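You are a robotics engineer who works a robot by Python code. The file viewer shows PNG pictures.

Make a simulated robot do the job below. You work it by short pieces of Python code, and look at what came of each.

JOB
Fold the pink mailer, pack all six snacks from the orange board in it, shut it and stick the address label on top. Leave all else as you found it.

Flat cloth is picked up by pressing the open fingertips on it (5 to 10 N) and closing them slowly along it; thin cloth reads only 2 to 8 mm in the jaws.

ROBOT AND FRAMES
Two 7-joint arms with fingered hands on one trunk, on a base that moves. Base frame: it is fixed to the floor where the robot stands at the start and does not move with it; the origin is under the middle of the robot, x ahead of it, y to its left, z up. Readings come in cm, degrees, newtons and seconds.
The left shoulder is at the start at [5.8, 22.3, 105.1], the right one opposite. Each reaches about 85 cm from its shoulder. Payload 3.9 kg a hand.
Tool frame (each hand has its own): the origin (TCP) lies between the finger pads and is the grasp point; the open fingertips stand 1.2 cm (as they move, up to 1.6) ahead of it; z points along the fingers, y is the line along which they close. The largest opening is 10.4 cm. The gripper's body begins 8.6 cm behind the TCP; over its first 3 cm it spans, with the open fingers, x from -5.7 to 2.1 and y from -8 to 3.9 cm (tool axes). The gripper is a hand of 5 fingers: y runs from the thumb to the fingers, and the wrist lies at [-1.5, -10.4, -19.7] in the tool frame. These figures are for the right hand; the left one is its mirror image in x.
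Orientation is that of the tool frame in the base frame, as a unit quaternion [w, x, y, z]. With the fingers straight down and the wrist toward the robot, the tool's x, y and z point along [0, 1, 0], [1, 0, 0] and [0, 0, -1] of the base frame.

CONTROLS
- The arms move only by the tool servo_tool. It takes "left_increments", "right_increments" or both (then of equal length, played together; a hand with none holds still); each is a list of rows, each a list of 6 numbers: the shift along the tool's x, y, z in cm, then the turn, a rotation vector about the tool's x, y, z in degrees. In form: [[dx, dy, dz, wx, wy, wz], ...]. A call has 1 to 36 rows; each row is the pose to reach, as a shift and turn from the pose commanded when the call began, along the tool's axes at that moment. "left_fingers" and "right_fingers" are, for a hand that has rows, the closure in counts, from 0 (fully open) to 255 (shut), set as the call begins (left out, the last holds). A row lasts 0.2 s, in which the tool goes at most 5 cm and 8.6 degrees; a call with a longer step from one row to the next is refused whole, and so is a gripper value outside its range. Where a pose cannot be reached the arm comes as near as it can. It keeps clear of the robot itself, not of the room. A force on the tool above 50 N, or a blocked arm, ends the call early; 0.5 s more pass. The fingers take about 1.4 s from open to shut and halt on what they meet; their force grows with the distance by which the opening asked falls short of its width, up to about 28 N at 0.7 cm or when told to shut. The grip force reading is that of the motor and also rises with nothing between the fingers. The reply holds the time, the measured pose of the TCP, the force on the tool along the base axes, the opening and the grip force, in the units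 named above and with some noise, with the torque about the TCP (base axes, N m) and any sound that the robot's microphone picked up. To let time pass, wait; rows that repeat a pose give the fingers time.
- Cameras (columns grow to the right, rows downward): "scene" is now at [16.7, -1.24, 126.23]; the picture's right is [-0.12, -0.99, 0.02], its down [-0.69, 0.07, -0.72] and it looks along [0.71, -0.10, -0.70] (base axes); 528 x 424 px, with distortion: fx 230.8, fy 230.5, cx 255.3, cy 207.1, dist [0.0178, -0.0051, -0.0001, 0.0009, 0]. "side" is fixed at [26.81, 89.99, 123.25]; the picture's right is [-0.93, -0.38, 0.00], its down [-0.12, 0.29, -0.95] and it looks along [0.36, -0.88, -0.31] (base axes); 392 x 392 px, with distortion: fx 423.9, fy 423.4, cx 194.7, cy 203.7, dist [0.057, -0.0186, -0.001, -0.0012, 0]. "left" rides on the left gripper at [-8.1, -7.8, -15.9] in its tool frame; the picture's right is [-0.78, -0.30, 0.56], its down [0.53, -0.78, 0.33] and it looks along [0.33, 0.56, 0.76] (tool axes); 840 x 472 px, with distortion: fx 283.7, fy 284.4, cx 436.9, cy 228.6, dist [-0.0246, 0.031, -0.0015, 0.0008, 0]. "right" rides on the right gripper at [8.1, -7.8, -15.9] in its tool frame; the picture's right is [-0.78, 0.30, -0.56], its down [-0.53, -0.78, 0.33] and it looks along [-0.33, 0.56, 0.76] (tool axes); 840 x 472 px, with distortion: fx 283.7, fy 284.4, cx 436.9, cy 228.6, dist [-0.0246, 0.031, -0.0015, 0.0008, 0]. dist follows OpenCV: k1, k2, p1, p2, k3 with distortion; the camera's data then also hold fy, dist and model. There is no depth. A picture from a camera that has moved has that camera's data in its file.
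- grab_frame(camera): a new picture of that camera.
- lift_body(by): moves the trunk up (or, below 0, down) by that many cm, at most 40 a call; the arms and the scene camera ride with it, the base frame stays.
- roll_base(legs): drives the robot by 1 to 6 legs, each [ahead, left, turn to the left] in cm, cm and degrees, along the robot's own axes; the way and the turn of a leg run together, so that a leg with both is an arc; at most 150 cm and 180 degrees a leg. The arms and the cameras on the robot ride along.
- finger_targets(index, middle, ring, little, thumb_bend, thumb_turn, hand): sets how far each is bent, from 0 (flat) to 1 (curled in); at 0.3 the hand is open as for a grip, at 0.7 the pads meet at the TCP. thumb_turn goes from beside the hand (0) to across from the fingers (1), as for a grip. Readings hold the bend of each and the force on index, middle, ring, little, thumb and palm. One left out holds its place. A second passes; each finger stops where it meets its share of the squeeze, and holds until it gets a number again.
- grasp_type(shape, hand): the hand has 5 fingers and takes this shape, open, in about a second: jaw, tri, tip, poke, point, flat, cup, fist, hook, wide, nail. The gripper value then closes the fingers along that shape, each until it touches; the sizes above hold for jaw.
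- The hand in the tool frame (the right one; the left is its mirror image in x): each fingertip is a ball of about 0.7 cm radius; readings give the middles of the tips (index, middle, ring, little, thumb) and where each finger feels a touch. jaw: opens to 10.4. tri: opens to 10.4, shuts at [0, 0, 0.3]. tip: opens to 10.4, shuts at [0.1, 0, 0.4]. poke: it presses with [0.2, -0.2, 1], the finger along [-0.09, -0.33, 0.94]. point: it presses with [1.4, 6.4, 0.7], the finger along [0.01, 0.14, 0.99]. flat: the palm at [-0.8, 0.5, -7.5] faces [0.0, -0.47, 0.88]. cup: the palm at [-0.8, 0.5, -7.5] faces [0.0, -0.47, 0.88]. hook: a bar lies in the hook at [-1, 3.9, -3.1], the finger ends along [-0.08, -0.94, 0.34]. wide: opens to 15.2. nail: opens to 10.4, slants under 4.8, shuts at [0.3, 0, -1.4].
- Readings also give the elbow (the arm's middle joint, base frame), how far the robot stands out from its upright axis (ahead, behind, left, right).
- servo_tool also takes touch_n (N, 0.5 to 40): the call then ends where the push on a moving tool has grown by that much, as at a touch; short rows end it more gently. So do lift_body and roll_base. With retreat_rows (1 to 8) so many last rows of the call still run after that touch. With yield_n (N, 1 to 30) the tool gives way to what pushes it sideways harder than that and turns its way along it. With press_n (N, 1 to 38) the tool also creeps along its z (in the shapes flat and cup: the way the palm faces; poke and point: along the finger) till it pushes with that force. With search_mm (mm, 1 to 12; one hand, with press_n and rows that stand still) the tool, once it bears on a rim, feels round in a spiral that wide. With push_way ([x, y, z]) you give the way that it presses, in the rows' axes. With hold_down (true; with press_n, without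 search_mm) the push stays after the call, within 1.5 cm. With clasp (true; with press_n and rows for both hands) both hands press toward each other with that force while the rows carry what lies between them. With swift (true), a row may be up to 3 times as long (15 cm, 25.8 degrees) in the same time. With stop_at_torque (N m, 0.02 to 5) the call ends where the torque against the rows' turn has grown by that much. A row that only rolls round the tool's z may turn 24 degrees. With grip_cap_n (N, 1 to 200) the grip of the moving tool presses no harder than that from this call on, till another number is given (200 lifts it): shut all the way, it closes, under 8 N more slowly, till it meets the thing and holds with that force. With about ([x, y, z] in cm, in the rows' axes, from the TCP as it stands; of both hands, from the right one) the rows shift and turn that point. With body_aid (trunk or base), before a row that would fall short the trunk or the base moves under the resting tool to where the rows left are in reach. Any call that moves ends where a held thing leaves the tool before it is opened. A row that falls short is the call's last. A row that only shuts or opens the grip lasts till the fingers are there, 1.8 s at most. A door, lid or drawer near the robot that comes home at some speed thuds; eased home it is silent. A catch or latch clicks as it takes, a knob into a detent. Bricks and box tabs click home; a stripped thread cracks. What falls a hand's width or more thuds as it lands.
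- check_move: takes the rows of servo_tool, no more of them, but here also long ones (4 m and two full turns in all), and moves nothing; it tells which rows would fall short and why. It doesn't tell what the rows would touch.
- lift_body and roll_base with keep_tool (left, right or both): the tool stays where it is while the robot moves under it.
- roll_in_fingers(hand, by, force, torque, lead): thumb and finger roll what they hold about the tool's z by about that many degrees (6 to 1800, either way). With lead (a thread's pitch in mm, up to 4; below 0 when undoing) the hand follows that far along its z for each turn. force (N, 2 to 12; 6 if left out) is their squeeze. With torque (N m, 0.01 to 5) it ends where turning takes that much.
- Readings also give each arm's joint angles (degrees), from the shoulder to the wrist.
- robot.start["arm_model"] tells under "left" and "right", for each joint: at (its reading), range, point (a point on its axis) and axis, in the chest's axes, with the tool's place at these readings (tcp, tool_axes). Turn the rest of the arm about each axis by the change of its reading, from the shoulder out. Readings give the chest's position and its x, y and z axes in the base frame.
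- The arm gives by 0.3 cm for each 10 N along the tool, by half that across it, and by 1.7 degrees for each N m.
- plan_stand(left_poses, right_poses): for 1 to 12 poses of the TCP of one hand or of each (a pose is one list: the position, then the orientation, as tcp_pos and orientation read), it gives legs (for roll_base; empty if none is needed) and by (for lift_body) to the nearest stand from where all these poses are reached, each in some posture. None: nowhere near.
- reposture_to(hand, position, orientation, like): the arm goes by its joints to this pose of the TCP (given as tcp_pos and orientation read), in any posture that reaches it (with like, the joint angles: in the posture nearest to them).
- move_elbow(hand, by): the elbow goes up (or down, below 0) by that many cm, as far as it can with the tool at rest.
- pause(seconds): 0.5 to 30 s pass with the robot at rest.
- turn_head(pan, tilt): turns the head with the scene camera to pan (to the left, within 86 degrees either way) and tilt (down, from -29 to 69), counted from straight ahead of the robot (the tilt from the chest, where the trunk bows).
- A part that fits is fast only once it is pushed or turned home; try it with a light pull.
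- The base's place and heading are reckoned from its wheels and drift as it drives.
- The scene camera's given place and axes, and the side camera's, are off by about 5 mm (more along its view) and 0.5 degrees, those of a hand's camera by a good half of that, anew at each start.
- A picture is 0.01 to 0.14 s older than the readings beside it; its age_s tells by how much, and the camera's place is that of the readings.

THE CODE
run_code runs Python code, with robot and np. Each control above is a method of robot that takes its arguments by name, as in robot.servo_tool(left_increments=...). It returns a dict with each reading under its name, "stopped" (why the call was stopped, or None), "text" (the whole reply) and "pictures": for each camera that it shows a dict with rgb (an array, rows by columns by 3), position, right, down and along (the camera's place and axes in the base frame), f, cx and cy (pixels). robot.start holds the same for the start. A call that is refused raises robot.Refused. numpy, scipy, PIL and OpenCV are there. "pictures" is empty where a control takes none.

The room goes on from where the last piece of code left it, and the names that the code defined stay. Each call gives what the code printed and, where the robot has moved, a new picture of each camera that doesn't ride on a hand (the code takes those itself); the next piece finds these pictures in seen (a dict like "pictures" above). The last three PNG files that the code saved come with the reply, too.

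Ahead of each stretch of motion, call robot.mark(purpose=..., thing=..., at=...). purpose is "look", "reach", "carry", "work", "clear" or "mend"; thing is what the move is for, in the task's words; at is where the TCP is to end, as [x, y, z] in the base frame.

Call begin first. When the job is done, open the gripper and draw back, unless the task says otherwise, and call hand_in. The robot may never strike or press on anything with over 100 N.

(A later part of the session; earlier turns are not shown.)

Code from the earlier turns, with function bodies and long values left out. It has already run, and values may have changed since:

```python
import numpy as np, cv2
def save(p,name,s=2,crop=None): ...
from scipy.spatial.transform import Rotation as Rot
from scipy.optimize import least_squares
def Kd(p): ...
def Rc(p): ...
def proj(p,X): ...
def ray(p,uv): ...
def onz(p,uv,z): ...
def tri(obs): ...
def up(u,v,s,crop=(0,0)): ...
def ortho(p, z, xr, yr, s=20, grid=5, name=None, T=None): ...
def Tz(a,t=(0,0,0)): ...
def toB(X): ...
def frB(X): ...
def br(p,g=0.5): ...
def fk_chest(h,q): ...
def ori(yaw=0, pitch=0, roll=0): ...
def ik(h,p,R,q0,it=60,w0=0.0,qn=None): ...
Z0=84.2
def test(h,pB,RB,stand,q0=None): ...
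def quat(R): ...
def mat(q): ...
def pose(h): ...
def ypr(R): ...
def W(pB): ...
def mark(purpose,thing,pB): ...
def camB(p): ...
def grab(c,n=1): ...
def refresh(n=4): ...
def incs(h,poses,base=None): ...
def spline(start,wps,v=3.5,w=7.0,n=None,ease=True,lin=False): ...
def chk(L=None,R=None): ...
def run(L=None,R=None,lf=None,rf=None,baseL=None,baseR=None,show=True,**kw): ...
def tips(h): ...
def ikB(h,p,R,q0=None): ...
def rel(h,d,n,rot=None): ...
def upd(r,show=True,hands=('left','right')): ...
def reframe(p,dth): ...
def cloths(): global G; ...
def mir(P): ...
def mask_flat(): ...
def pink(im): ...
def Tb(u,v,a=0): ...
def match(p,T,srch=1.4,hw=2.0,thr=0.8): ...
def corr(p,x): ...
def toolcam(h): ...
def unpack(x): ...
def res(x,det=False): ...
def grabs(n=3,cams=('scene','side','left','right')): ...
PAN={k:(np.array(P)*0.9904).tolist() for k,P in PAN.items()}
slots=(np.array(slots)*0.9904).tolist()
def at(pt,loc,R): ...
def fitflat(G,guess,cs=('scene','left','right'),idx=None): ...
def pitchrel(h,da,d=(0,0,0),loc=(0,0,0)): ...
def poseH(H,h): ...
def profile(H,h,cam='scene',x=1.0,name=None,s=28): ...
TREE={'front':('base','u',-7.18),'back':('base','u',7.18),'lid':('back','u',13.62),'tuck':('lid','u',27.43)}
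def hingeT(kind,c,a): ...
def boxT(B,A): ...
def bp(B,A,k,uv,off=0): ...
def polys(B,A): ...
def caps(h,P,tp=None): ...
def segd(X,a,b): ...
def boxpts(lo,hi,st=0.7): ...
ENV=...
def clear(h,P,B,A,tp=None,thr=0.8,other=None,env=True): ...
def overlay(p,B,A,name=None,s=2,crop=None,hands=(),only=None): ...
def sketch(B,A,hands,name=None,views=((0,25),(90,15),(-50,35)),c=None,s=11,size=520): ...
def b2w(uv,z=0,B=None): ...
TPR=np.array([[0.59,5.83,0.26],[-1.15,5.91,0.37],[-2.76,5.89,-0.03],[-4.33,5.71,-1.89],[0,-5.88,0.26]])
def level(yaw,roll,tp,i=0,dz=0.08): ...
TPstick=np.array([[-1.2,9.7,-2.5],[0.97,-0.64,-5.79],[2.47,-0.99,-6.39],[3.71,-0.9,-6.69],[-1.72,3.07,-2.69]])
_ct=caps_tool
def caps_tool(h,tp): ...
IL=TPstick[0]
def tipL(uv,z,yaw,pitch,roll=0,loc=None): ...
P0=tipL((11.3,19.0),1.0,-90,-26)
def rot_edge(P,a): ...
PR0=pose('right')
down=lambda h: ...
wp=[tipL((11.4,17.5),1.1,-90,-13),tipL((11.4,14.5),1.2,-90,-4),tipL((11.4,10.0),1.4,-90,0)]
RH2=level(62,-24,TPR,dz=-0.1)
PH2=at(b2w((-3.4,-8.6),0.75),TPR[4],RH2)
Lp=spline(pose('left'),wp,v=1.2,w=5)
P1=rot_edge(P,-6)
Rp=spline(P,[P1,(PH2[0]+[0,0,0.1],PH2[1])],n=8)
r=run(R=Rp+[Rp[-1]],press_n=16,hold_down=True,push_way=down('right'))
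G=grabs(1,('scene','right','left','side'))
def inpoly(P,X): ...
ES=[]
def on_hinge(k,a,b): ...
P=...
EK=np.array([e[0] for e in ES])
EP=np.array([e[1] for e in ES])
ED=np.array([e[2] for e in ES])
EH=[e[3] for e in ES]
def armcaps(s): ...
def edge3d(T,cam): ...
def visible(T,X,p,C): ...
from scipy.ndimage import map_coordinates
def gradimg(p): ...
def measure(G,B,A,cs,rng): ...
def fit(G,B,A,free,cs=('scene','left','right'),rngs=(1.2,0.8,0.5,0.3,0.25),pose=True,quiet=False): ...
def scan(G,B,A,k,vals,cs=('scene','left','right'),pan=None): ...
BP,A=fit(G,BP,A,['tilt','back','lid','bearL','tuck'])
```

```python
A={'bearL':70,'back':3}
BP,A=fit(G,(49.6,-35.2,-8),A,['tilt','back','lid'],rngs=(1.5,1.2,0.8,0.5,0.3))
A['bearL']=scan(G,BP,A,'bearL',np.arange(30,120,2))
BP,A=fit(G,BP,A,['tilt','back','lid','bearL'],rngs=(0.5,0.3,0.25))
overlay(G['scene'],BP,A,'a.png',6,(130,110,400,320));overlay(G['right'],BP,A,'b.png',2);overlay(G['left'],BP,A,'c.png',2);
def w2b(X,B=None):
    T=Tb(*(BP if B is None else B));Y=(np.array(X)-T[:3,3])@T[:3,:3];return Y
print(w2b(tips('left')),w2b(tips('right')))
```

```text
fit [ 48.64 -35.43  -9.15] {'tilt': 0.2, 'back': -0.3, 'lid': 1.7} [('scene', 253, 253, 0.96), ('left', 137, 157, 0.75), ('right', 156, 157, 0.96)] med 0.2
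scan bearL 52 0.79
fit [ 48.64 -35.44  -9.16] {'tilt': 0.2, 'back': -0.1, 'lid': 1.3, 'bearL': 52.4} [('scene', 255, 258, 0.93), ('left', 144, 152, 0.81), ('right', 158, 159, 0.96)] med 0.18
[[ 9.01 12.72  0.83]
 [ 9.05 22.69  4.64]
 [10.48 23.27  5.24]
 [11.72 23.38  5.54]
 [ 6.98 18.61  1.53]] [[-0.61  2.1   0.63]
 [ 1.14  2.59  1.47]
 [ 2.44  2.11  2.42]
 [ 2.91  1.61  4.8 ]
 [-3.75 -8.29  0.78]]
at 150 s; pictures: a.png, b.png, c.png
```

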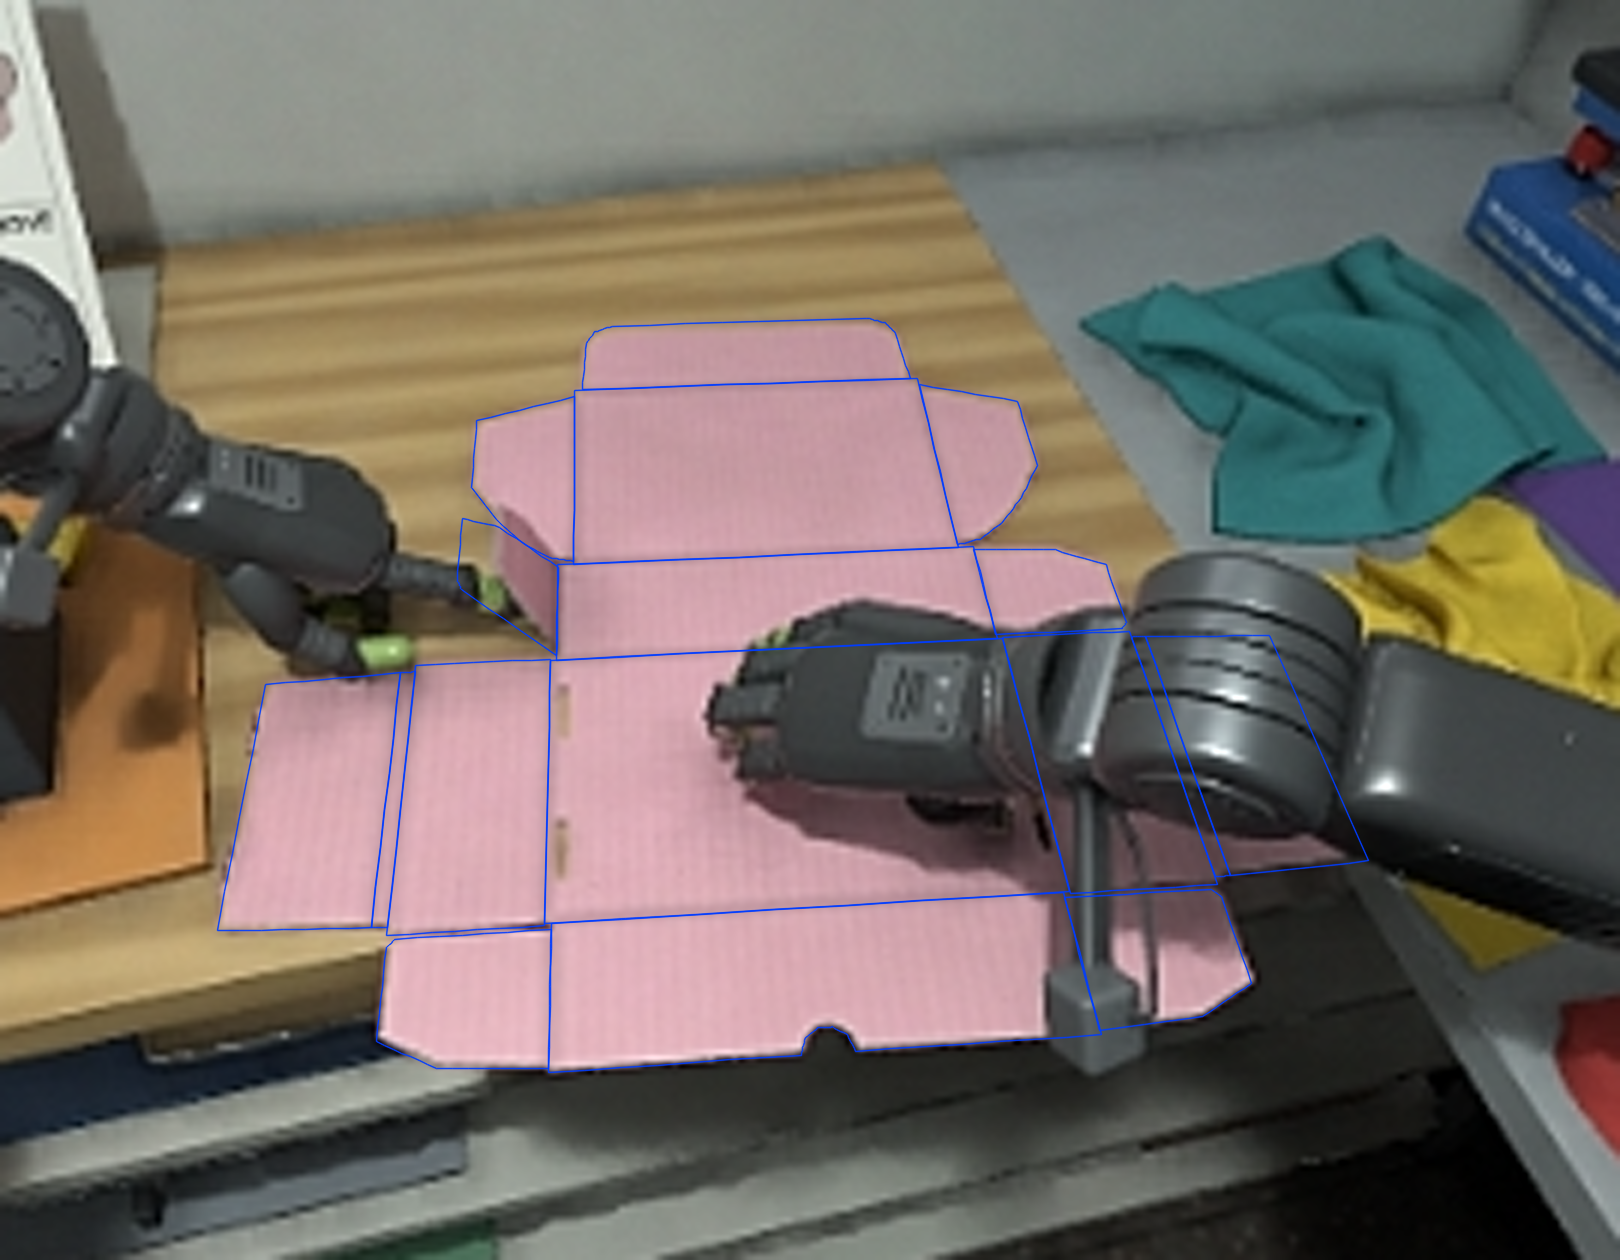

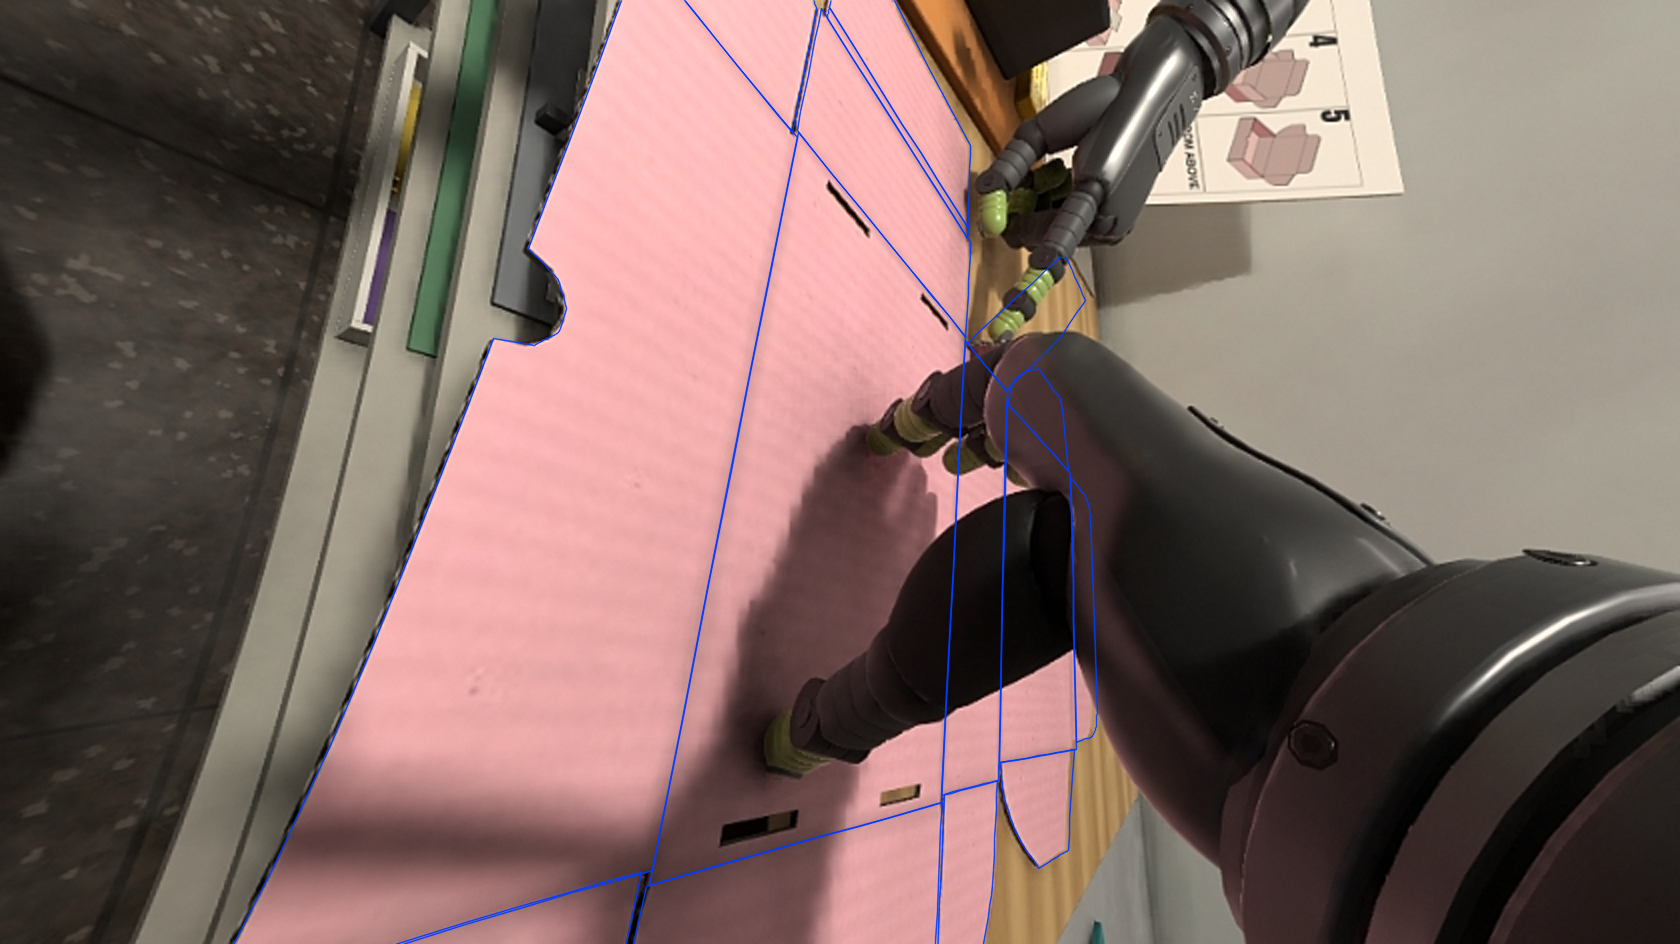

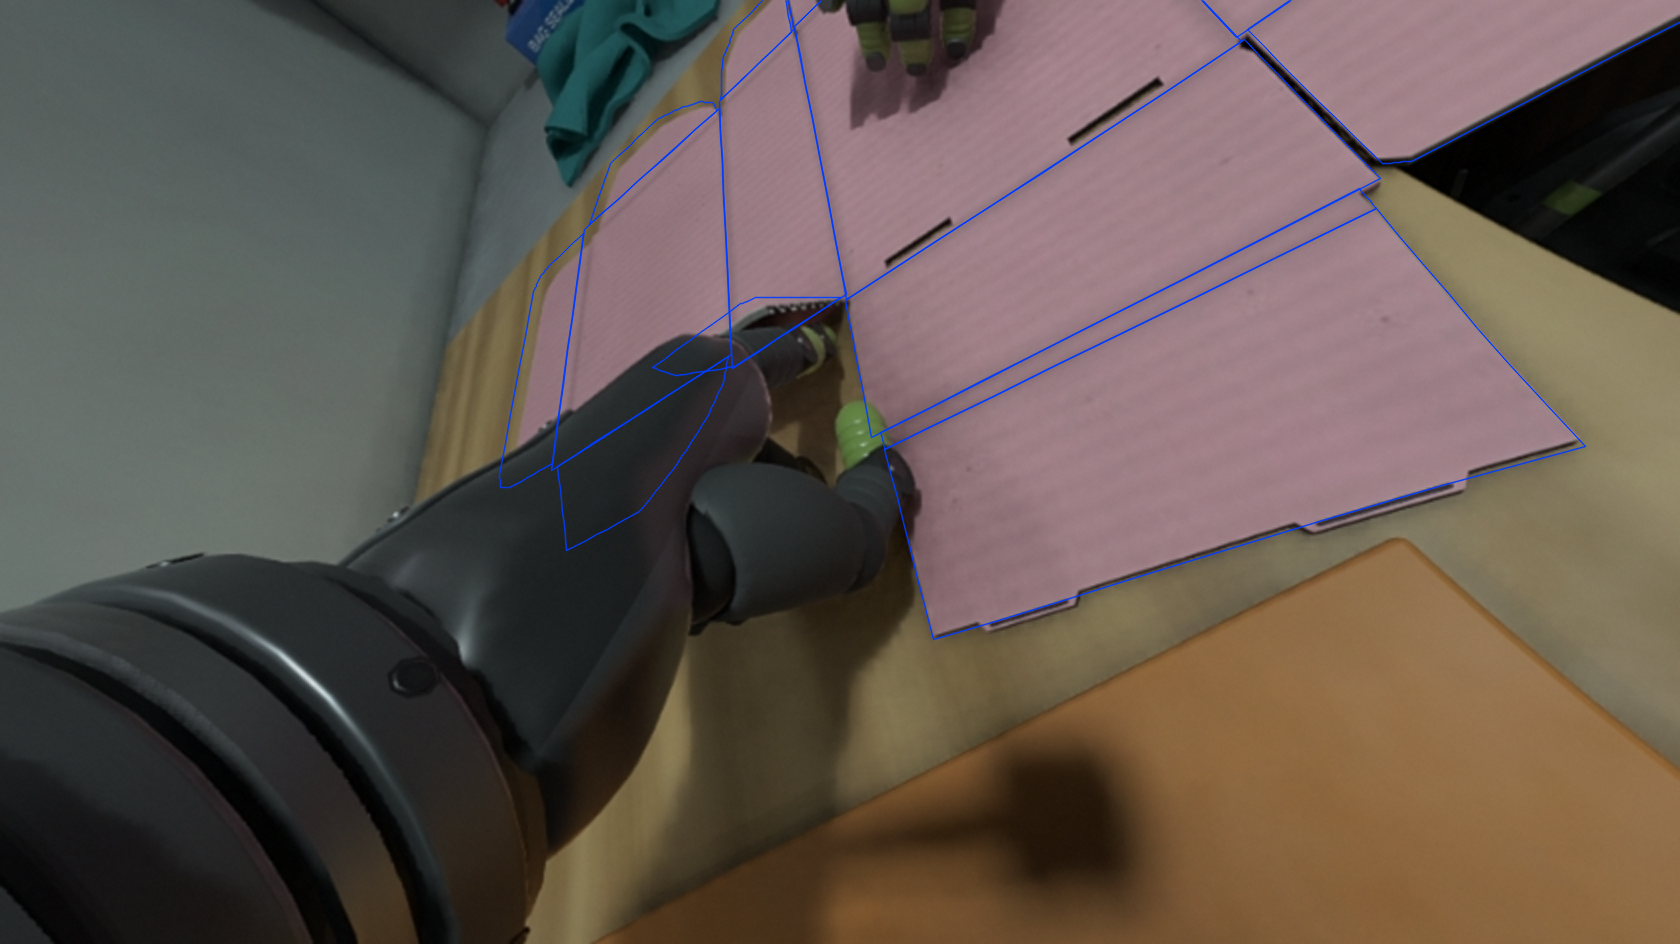

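```python
def fitpts(obs,B,A,free,pose=False):
    # obs: (picture, pixel, panel, (u,v))
    o=3 if pose else 0
    def st(x):
        a=dict(A);a.update(zip(free,x[o:]));return (x[:3] if pose else B),a
    f=lambda x:np.concatenate([proj(p,bp(*st(x),k,q,-0.12))[0]-uv for p,uv,k,q in obs])
    s=least_squares(f,np.r_[B if pose else [],[A.get(k,0) for k in free]]);Bn,An=st(s.x);print('pts',Bn,{k:round(An[k],1) for k in free},np.round(s.fun,1));return Bn,An
fitpts([(G['scene'],up(502,508,6,(130,110)),'bearL',(11.87,17.8))],BP,{'bearL':70},['bearL'])
Gear=G
def tipL(uv,z,yaw,pitch,roll=0,loc=None): return at(b2w(uv,z),IL if loc is None else loc,ori(yaw+BP[2],pitch,roll))
IL=np.array([-1.2,9.75,-2.7]);TPstick[0]=IL
P0=tipL((20.5,17.3),1.1,-52,-14)
print(P0[0],ikB('left',*P0)[:3],clear('left',P0,BP,{'bearL':60},TPstick,thr=2.0),clear('left',P0,BP,{'tilt':11,'bearL':60},TPstick,thr=1))
p,R=pose('left')
wp=[(p+[0.3,2.2,1.0],R),tipL((14,17.5),2.2,-68,-12),P0]
Lp=spline((p,R),wp,v=2,w=6)
for P in Lp: print(clear('left',P,BP,{'bearL':55},TPstick,thr=0.6))
chk(L=Lp)
```

```text
pts [ 48.64 -35.44  -9.16] {'bearL': np.float64(72.1)} [-0.3 -1.1]
[ 67.81 -12.19   0.84] (array([ 78.3 ,   5.58, -65.43,  29.42,  78.46, -70.93, -42.99]), np.float64(0.0066598888304083585), np.float64(0.013537736028463183)) {'table:index2': 0.54, 'dustL:index2': 1.02, 'table:thumb2': 1.96} {'table:index2': 0.54}
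{'bearL:index2': -0.37, 'innerL:thumb1': 0.34, 'innerL:thumb2': 0.44, 'table:thumb1': 0.6}
{'bearL:index2': 0.57}
{}
{}
{}
{}
{}
{'table:index2': 0.54}
every row is in reach
left fingertips at the last pose, as now bent (base frame): [[73.6, -5.8, 84.7], [70.2, 2.7, 90.7], [71.2, 3.8, 91.4], [72.2, 4.5, 91.7], [70.0, -1.4, 86.9]]
at 151 s; pictures: scene, side
```

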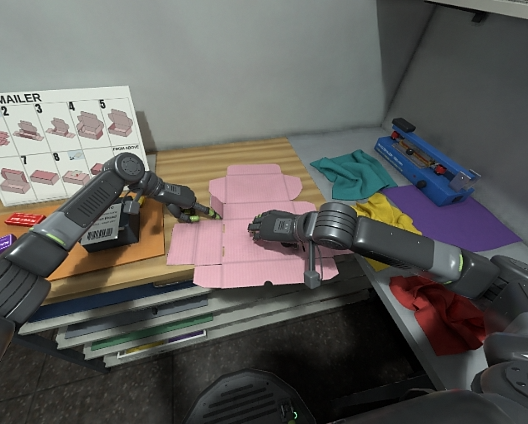

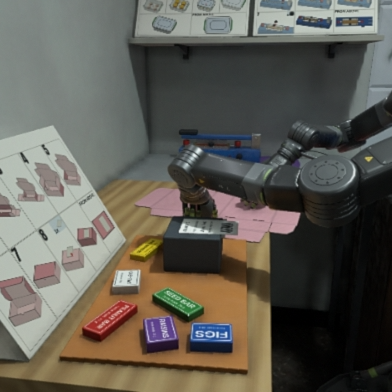

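```python
mark('reach','pink mailer (lid and back wall)',P0[0])
r=run(L=Lp)
G=grabs(1,('scene','right','left'))
A={'bearL':45}
BP,A=fit(G,BP,A,[],rngs=(0.8,0.5,0.3))
A['bearL']=scan(G,BP,A,'bearL',np.arange(0,90,2))
BP,A=fit(G,BP,A,['bearL'],rngs=(0.5,0.3,0.25))
overlay(G['scene'],BP,A,'a.png',6,(130,110,400,320));overlay(G['right'],BP,A,'b.png',2);overlay(G['left'],BP,A,'c.png',2);
```

```text
t 153.6 stopped: None
   right_still pressing with : 16
   right_touch : [[0.95, 5.53, 1.1], None, None, None, [0.3, -6.01, 0.91]]
  left B [ 67.74 -12.55   0.86] ypr [-61.15 -13.67  -0.13] F [ 0.48 -0.62  0.1 ] gap 5.08 ff [0.1, 0.0, 0.0, 0.0, 0.0, 0.1] q [ 78.   6. -66.  30.  79. -71. -43.]
  right B [ 46.45 -37.83   1.3 ] ypr [ 61.     2.62 -24.13] F [-0.63 -2.83 17.1 ] gap 10.12 ff [16.8, 0.1, 0.0, 0.1, 0.2, 0.1] q [ 37.  55. -51. 127.  40. -58.  -6.]
fit [ 48.65 -35.52  -9.29] {} [('scene', 264, 264, 0.95), ('left', 105, 109, 0.8), ('right', 166, 166, 0.99)] med 0.21
scan bearL 48 0.86
fit [ 48.67 -35.51  -9.4 ] {'bearL': 48.1} [('scene', 264, 264, 0.96), ('left', 102, 108, 0.84), ('right', 166, 166, 0.98)] med 0.16
at 154 s; pictures: scene, side, a.png, b.png, c.png
```

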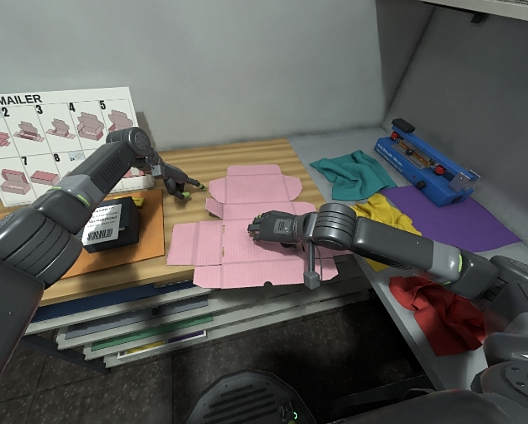

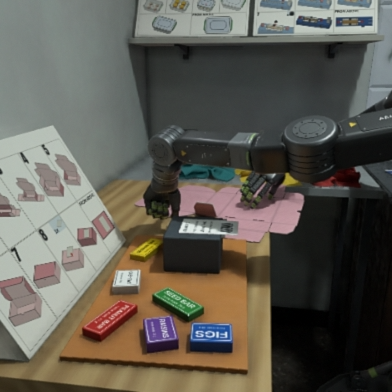

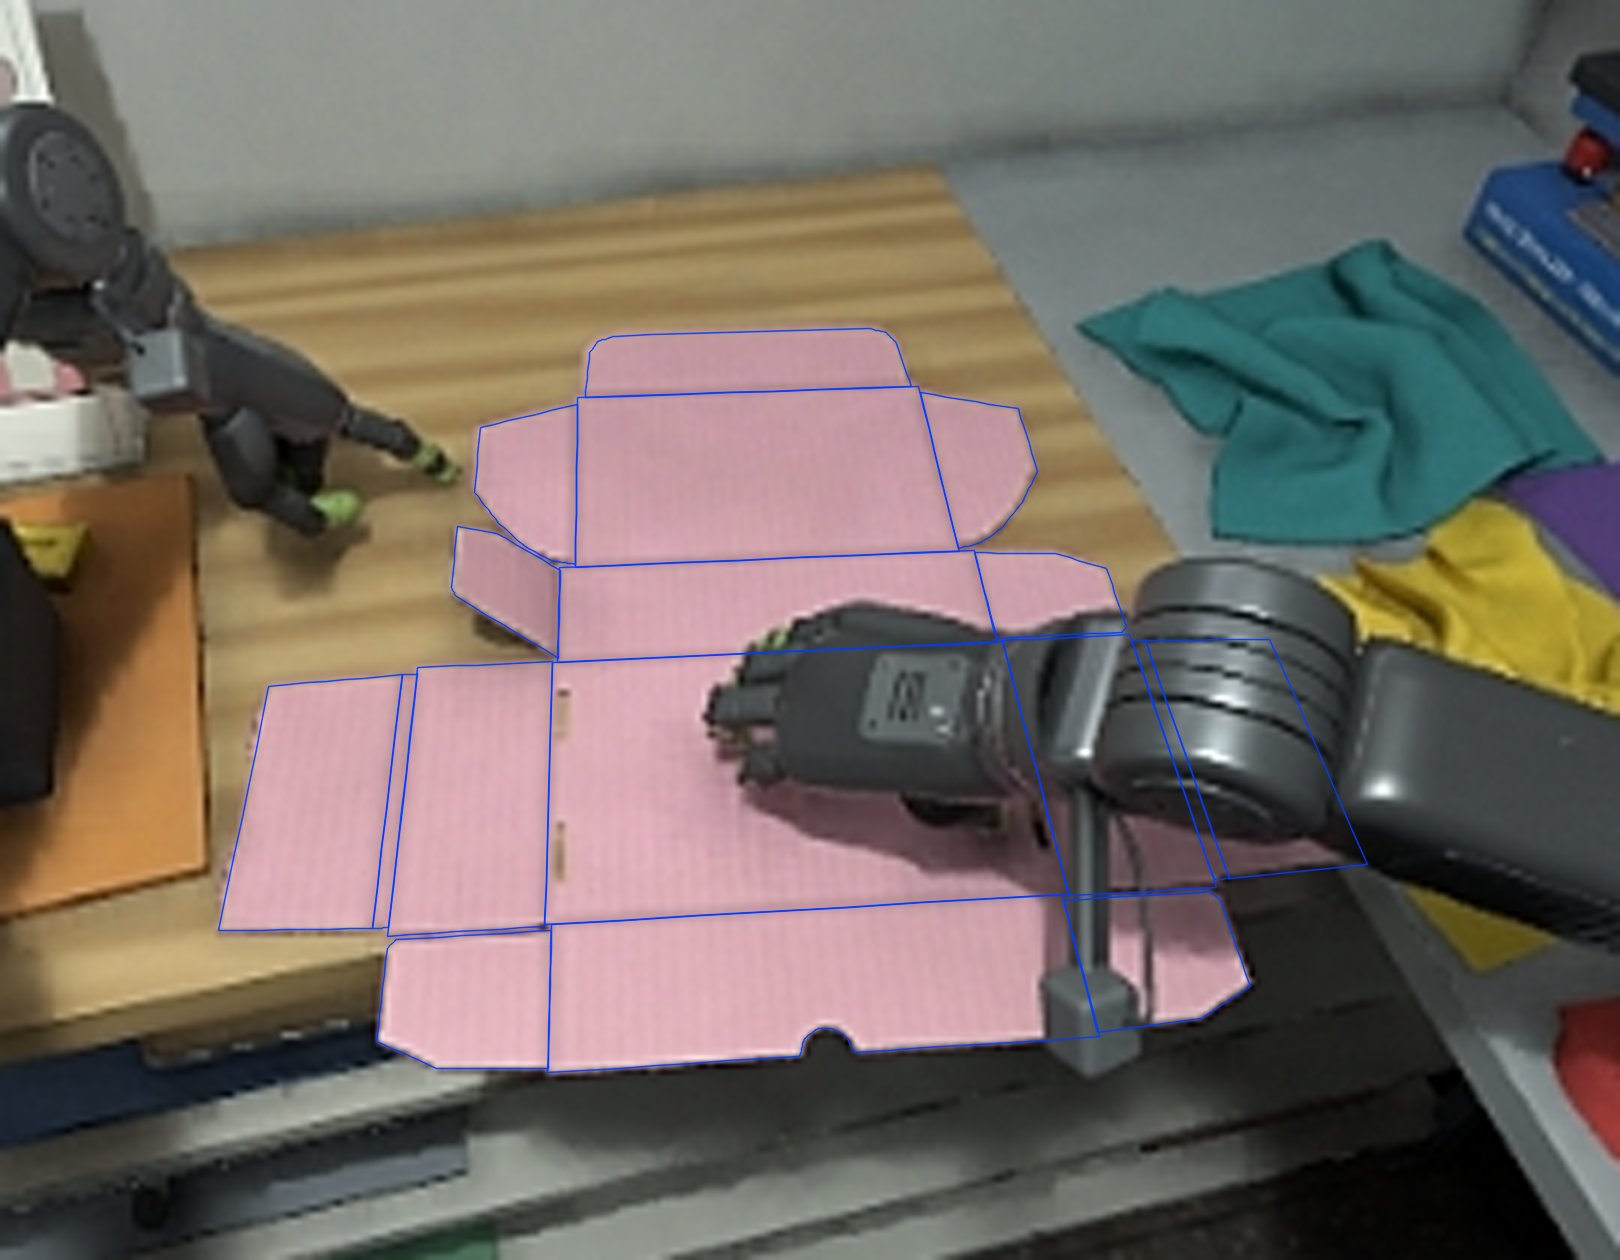

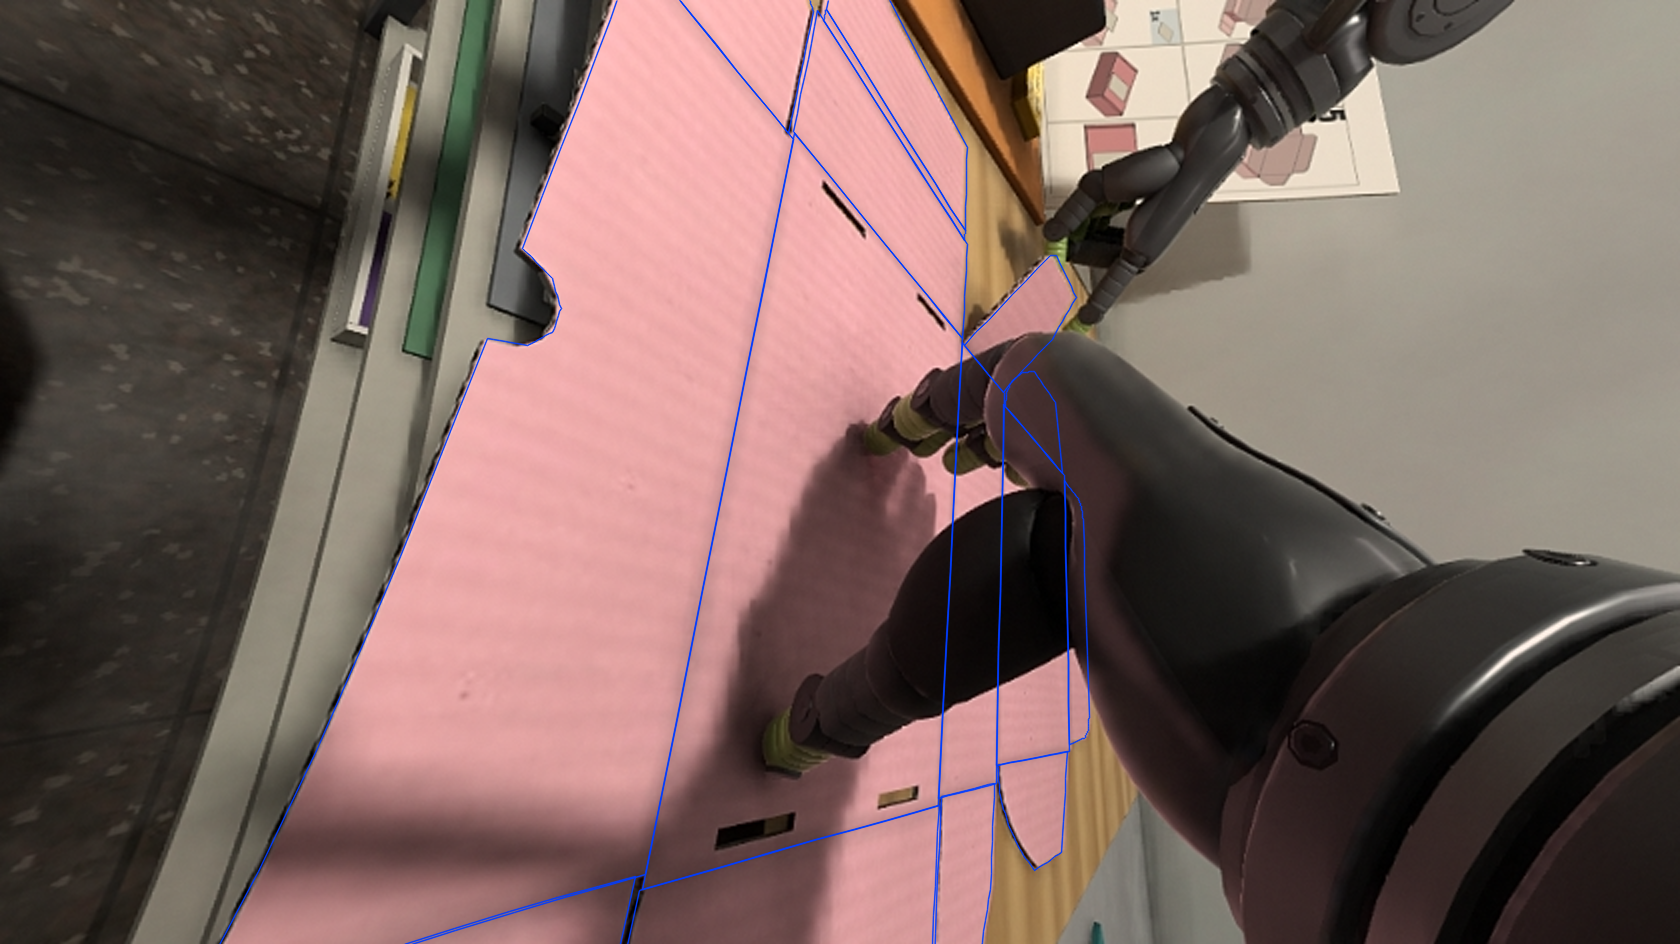

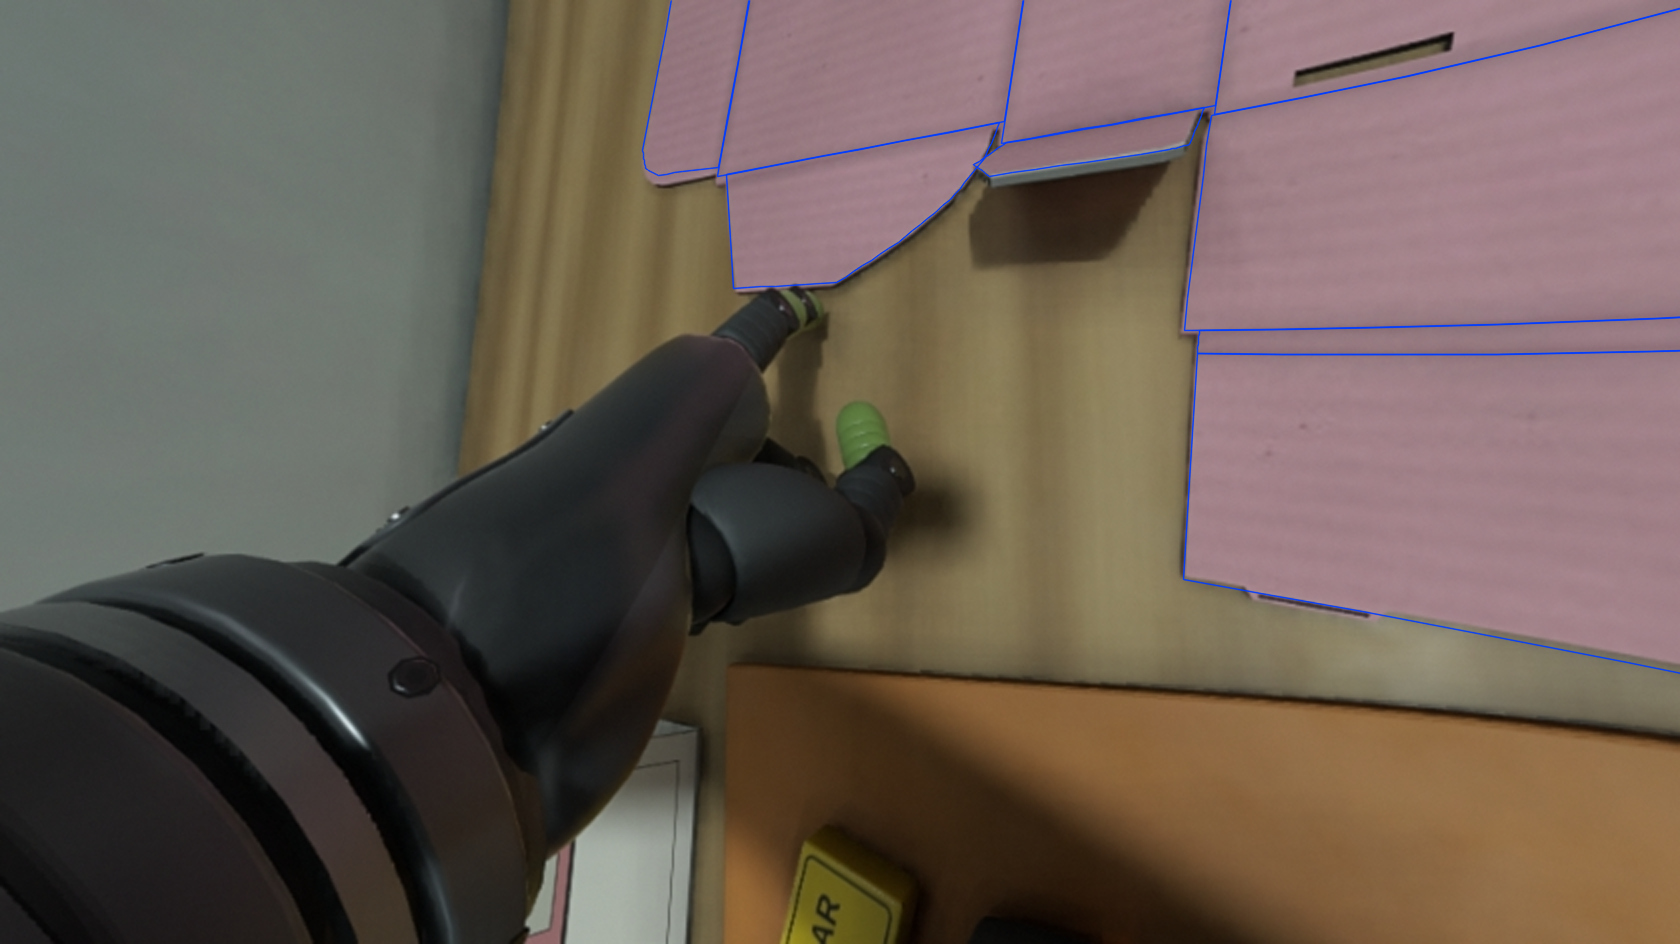

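```python
RH=level(62+BP[2],-25,TPR,dz=-0.05);PH=at(b2w((-6.1,-8.6),0.72),TPR[4],RH);print(ypr(RH),w2b(TPR@RH.T+PH[0]))
for a in(110,120,125,130): print(a,clear('right',PH,BP,{'back':a,'lid':12},TPR,thr=0.0,env=False))
mark('reach','pink mailer (hold the base)',PH[0])
p,R=pose('right')
Rp=spline((p,R),[(p+[0,0,1.4],R),(PH[0]+[0,0,1.5],RH)],v=2,w=6)
chk(R=Rp)
r=run(R=Rp)
r=run(R=spline(pose('right'),[(PH[0]+[0,0,0.3],RH),(PH[0]+[0,0,-0.5],RH)],v=0.3,ease=False),touch_n=2.5);print(w2b(tips('right')))
mark('work','pink mailer',rot_edge(pose('right'),10)[0])
PR0=pose('right')
r=run(R=[PR0]+[rot_edge(PR0,10*(i+1)/5) for i in range(5)],press_n=7,hold_down=True,push_way=down('right'))
G=grabs(1,('scene','right','left'))
A.update(tilt=10,back=-2,lid=-1)
BP,A=fit(G,BP,A,['tilt','back','lid'])
overlay(G['left'],BP,A,'c.png',2);
```

```text
[ 52.6    1.08 -25.  ] [[-1.16  2.03  0.67]
 [ 0.31  1.34  1.31]
 [ 1.44  0.71  2.35]
 [ 1.9   0.22  4.7 ]
 [-6.1  -8.6   0.72]]
110 {'base:thumb2': -0.21, 'base:index2': -0.14}
120 {'base:thumb2': -0.21, 'base:index2': -0.14, 'lid:palm': -0.11}
125 {'lid:palm': -1.32, 'tuck:flange': -0.97, 'lid:little1': -0.78, 'tuck:wrist': -0.53, 'lid:little2': -0.34, 'base:thumb2': -0.21, 'base:index2': -0.14}
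130 {'tuck:flange': -3.21, 'lid:palm': -1.86, 'tuck:palm': -1.24, 'tuck:wrist': -1.2, 'lid:little2': -0.66, 'lid:little1': -0.62, 'lid:flange': -0.6}
every row is in reach
right fingertips at the last pose, as now bent (base frame): [[53.6, -23.3, 85.0], [55.4, -22.9, 85.8], [56.7, -23.5, 86.7], [57.1, -23.9, 89.2], [49.5, -33.3, 85.7]]
t 154.8 stopped: None
   right_touch : [[1.2, 5.52, 1.07], None, None, None, None]
  left B [ 67.9  -12.43   0.77] ypr [-61.22 -13.65  -0.39] F [ 0.94  0.1  -0.8 ] gap 5.08 ff [0.1, 0.0, 0.1, 0.1, 0.0, 0.1] q [ 78.   6. -66.  30.  79. -71. -43.]
  right B [ 44.66 -38.3    1.72] ypr [ 53.4   -0.99 -25.25] F [-0.51  0.01  1.4 ] gap 9.76 ff [1.6, 0.0, 0.0, 0.1, 0.0, 0.1] q [ 36.  52. -51. 132.  31. -71.   5.]
t 156.5 stopped: stopped in row 4 (right hand): the force on the tool changed by as much as was asked; the commanded pose now lies on the row's line, as far along as the tool got
   right_touch : [[0.87, 5.92, 0.76], None, None, None, None]
  left B [ 67.92 -12.48   0.75] ypr [-61.22 -13.65  -0.39] F [-0.39  0.09  0.1 ] gap 5.08 ff [0.0, 0.1, 0.0, 0.0, 0.0, 0.0] q [ 78.   6. -66.  30.  79. -71. -43.]
  right B [ 44.74 -38.11   1.21] ypr [ 52.67   0.75 -24.79] F [ 0.33 -0.38  0.5 ] gap 9.76 ff [0.7, 0.1, 0.0, 0.0, 0.0, 0.1] q [ 35.  53. -51. 132.  30. -68.   6.]
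[[-1.09  2.26  0.8 ]
 [ 0.37  1.54  1.39]
 [ 1.59  0.9   2.37]
 [ 1.96  0.4   4.76]
 [-6.16 -8.39  1.04]]
t 158.5 stopped: None
   right_still pressing with : 7
   right_touch : [[0.9, 5.14, 1.23], None, None, None, [0.07, -6.12, 0.46]]
  left B [ 67.88 -12.41   0.73] ypr [-61.24 -13.61  -0.29] F [-0.22 -0.05 -0.4 ] gap 5.08 ff [0.0, 0.1, 0.1, 0.0, 0.0, 0.0] q [ 78.   6. -66.  30.  79. -71. -43.]
  right B [ 44.46 -38.35   1.1 ] ypr [ 49.73   7.61 -32.82] F [0.85 2.47 7.3 ] gap 9.71 ff [1.9, 0.0, 0.0, 0.1, 5.5, 0.1] q [ 27.  54. -51. 136.  13. -62.   9.]
fit [ 48.74 -35.62  -9.15] {'tilt': 5.8, 'back': -1.8, 'lid': 8.8} [('scene', 280, 294, 0.83), ('left', 70, 100, 0.46), ('right', 121, 148, 0.63)] med 0.35
at 160 s; pictures: scene, side, c.png
```

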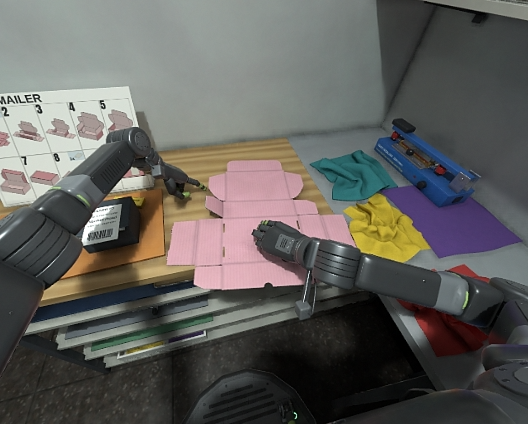

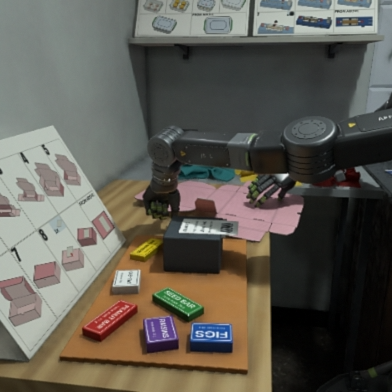

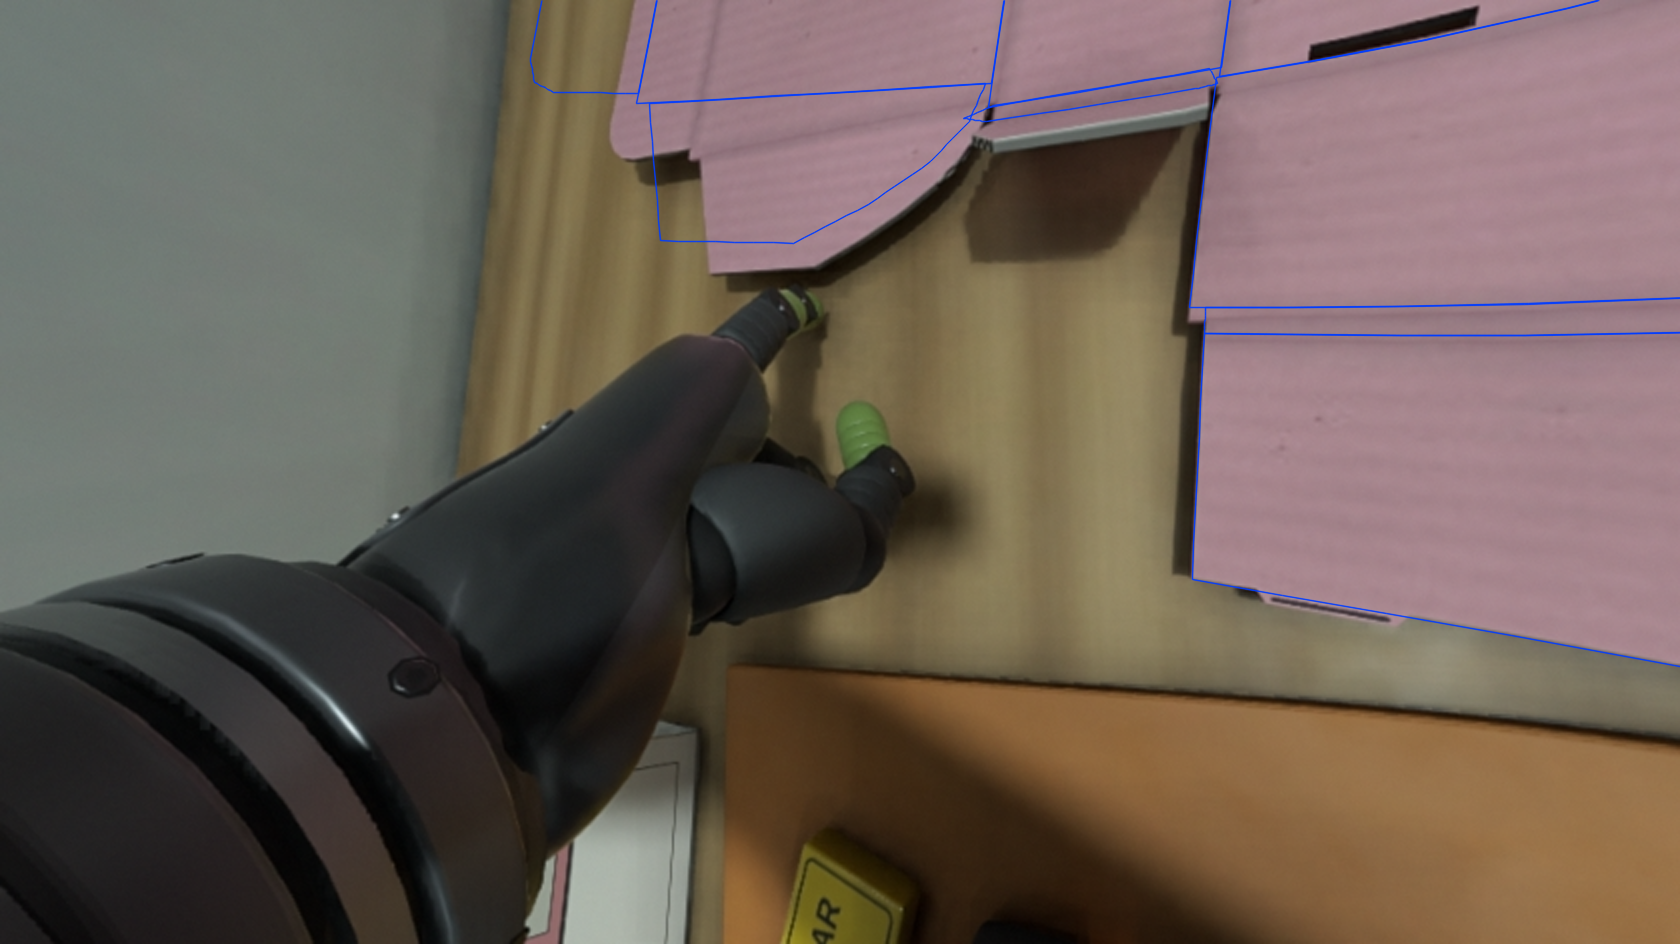

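```python
import inspect
print(BP,A)
print(PAN.keys())
print(ENV)
G=grabs(1)
print(G.keys())
save(G['scene'],'s.png',2)
save(G['left'],'l.png',1.5)
save(G['right'],'r.png',1.5)
```

```text
[ 48.74 -35.62  -9.15] {'bearL': 48.1, 'tilt': 5.8, 'back': -1.8, 'lid': 8.8}
dict_keys(['base', 'front', 'back', 'lid', 'tuck', 'fearL', 'fearR', 'bearL', 'bearR', 'outerL', 'outerR', 'stripL', 'stripR', 'innerL', 'innerR', 'dustL', 'dustR'])
{'table': array([[ 43.9 , -59.5 ,  -3.2 ],
       [ 43.9 , -59.5 ,  -2.18],
       [ 43.9 , -59.5 ,  -1.17],
       ...,
       [ 98.  ,  40.  ,  -2.18],
       [ 98.  ,  40.  ,  -1.17],
       [ 98.  ,  40.  ,  -0.15]], shape=(17764, 3)), 'grey': array([[ 10.  , -90.  ,  -3.2 ],
       [ 10.  , -90.  ,  -2.18],
       [ 10.  , -90.  ,  -1.17],
       ...,
       [ 98.  , -59.4 ,  -2.18],
       [ 98.  , -59.4 ,  -1.17],
       [ 98.  , -59.4 ,  -0.15]], shape=(9250, 3)), 'disp': array([[50.  , -2.6 ,  0.  ],
       [50.  , -2.6 ,  0.72],
       [50.  , -2.6 ,  1.43],
       ...,
       [65.5 ,  9.8 ,  7.17],
       [65.5 ,  9.8 ,  7.88],
       [65.5 ,  9.8 ,  8.6 ]], shape=(1686, 3)), 'board': array([[49.  , -9.5 ,  0.  ],
       [49.  , -9.5 ,  0.5 ],
       [50.02, -9.5 ,  0.  ],
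       ...,
       [74.48, 33.  ,  0.5 ],
       [75.5 , 33.  ,  0.  ],
       [75.5 , 33.  ,  0.5 ]], shape=(2322, 3)), 'yellow': array([[ 33.  , -80.  ,   0.  ],
       [ 33.  , -80.  ,   1.25],
       [ 33.  , -80.  ,   2.5 ],
       ...,
       [ 55.  , -60.  ,   0.  ],
       [ 55.  , -60.  ,   1.25],
       [ 55.  , -60.  ,   2.5 ]], shape=(1050, 3)), 'teal': array([[ 57., -87.,   0.],
       [ 57., -87.,   1.],
       [ 57., -87.,   2.],
       ...,
       [ 82., -62.,   1.],
       [ 82., -62.,   2.],
       [ 82., -62.,   3.]], shape=(1552, 3)), 'poster': array([[76.7, -5.5,  0. ],
       [76.7, -4.7,  0. ],
       [76.7, -3.9,  0. ],
       ...,
       [91.7, 43.3, 26.6],
       [91.7, 44.1, 26.6],
       [91.7, 44.9, 26.6]], shape=(2560, 3))}
dict_keys(['scene_raw', 'scene', 'side_raw', 'side', 'left_raw', 'left', 'right_raw', 'right', 'S'])
at 162 s; pictures: s.png, l.png, r.png
```

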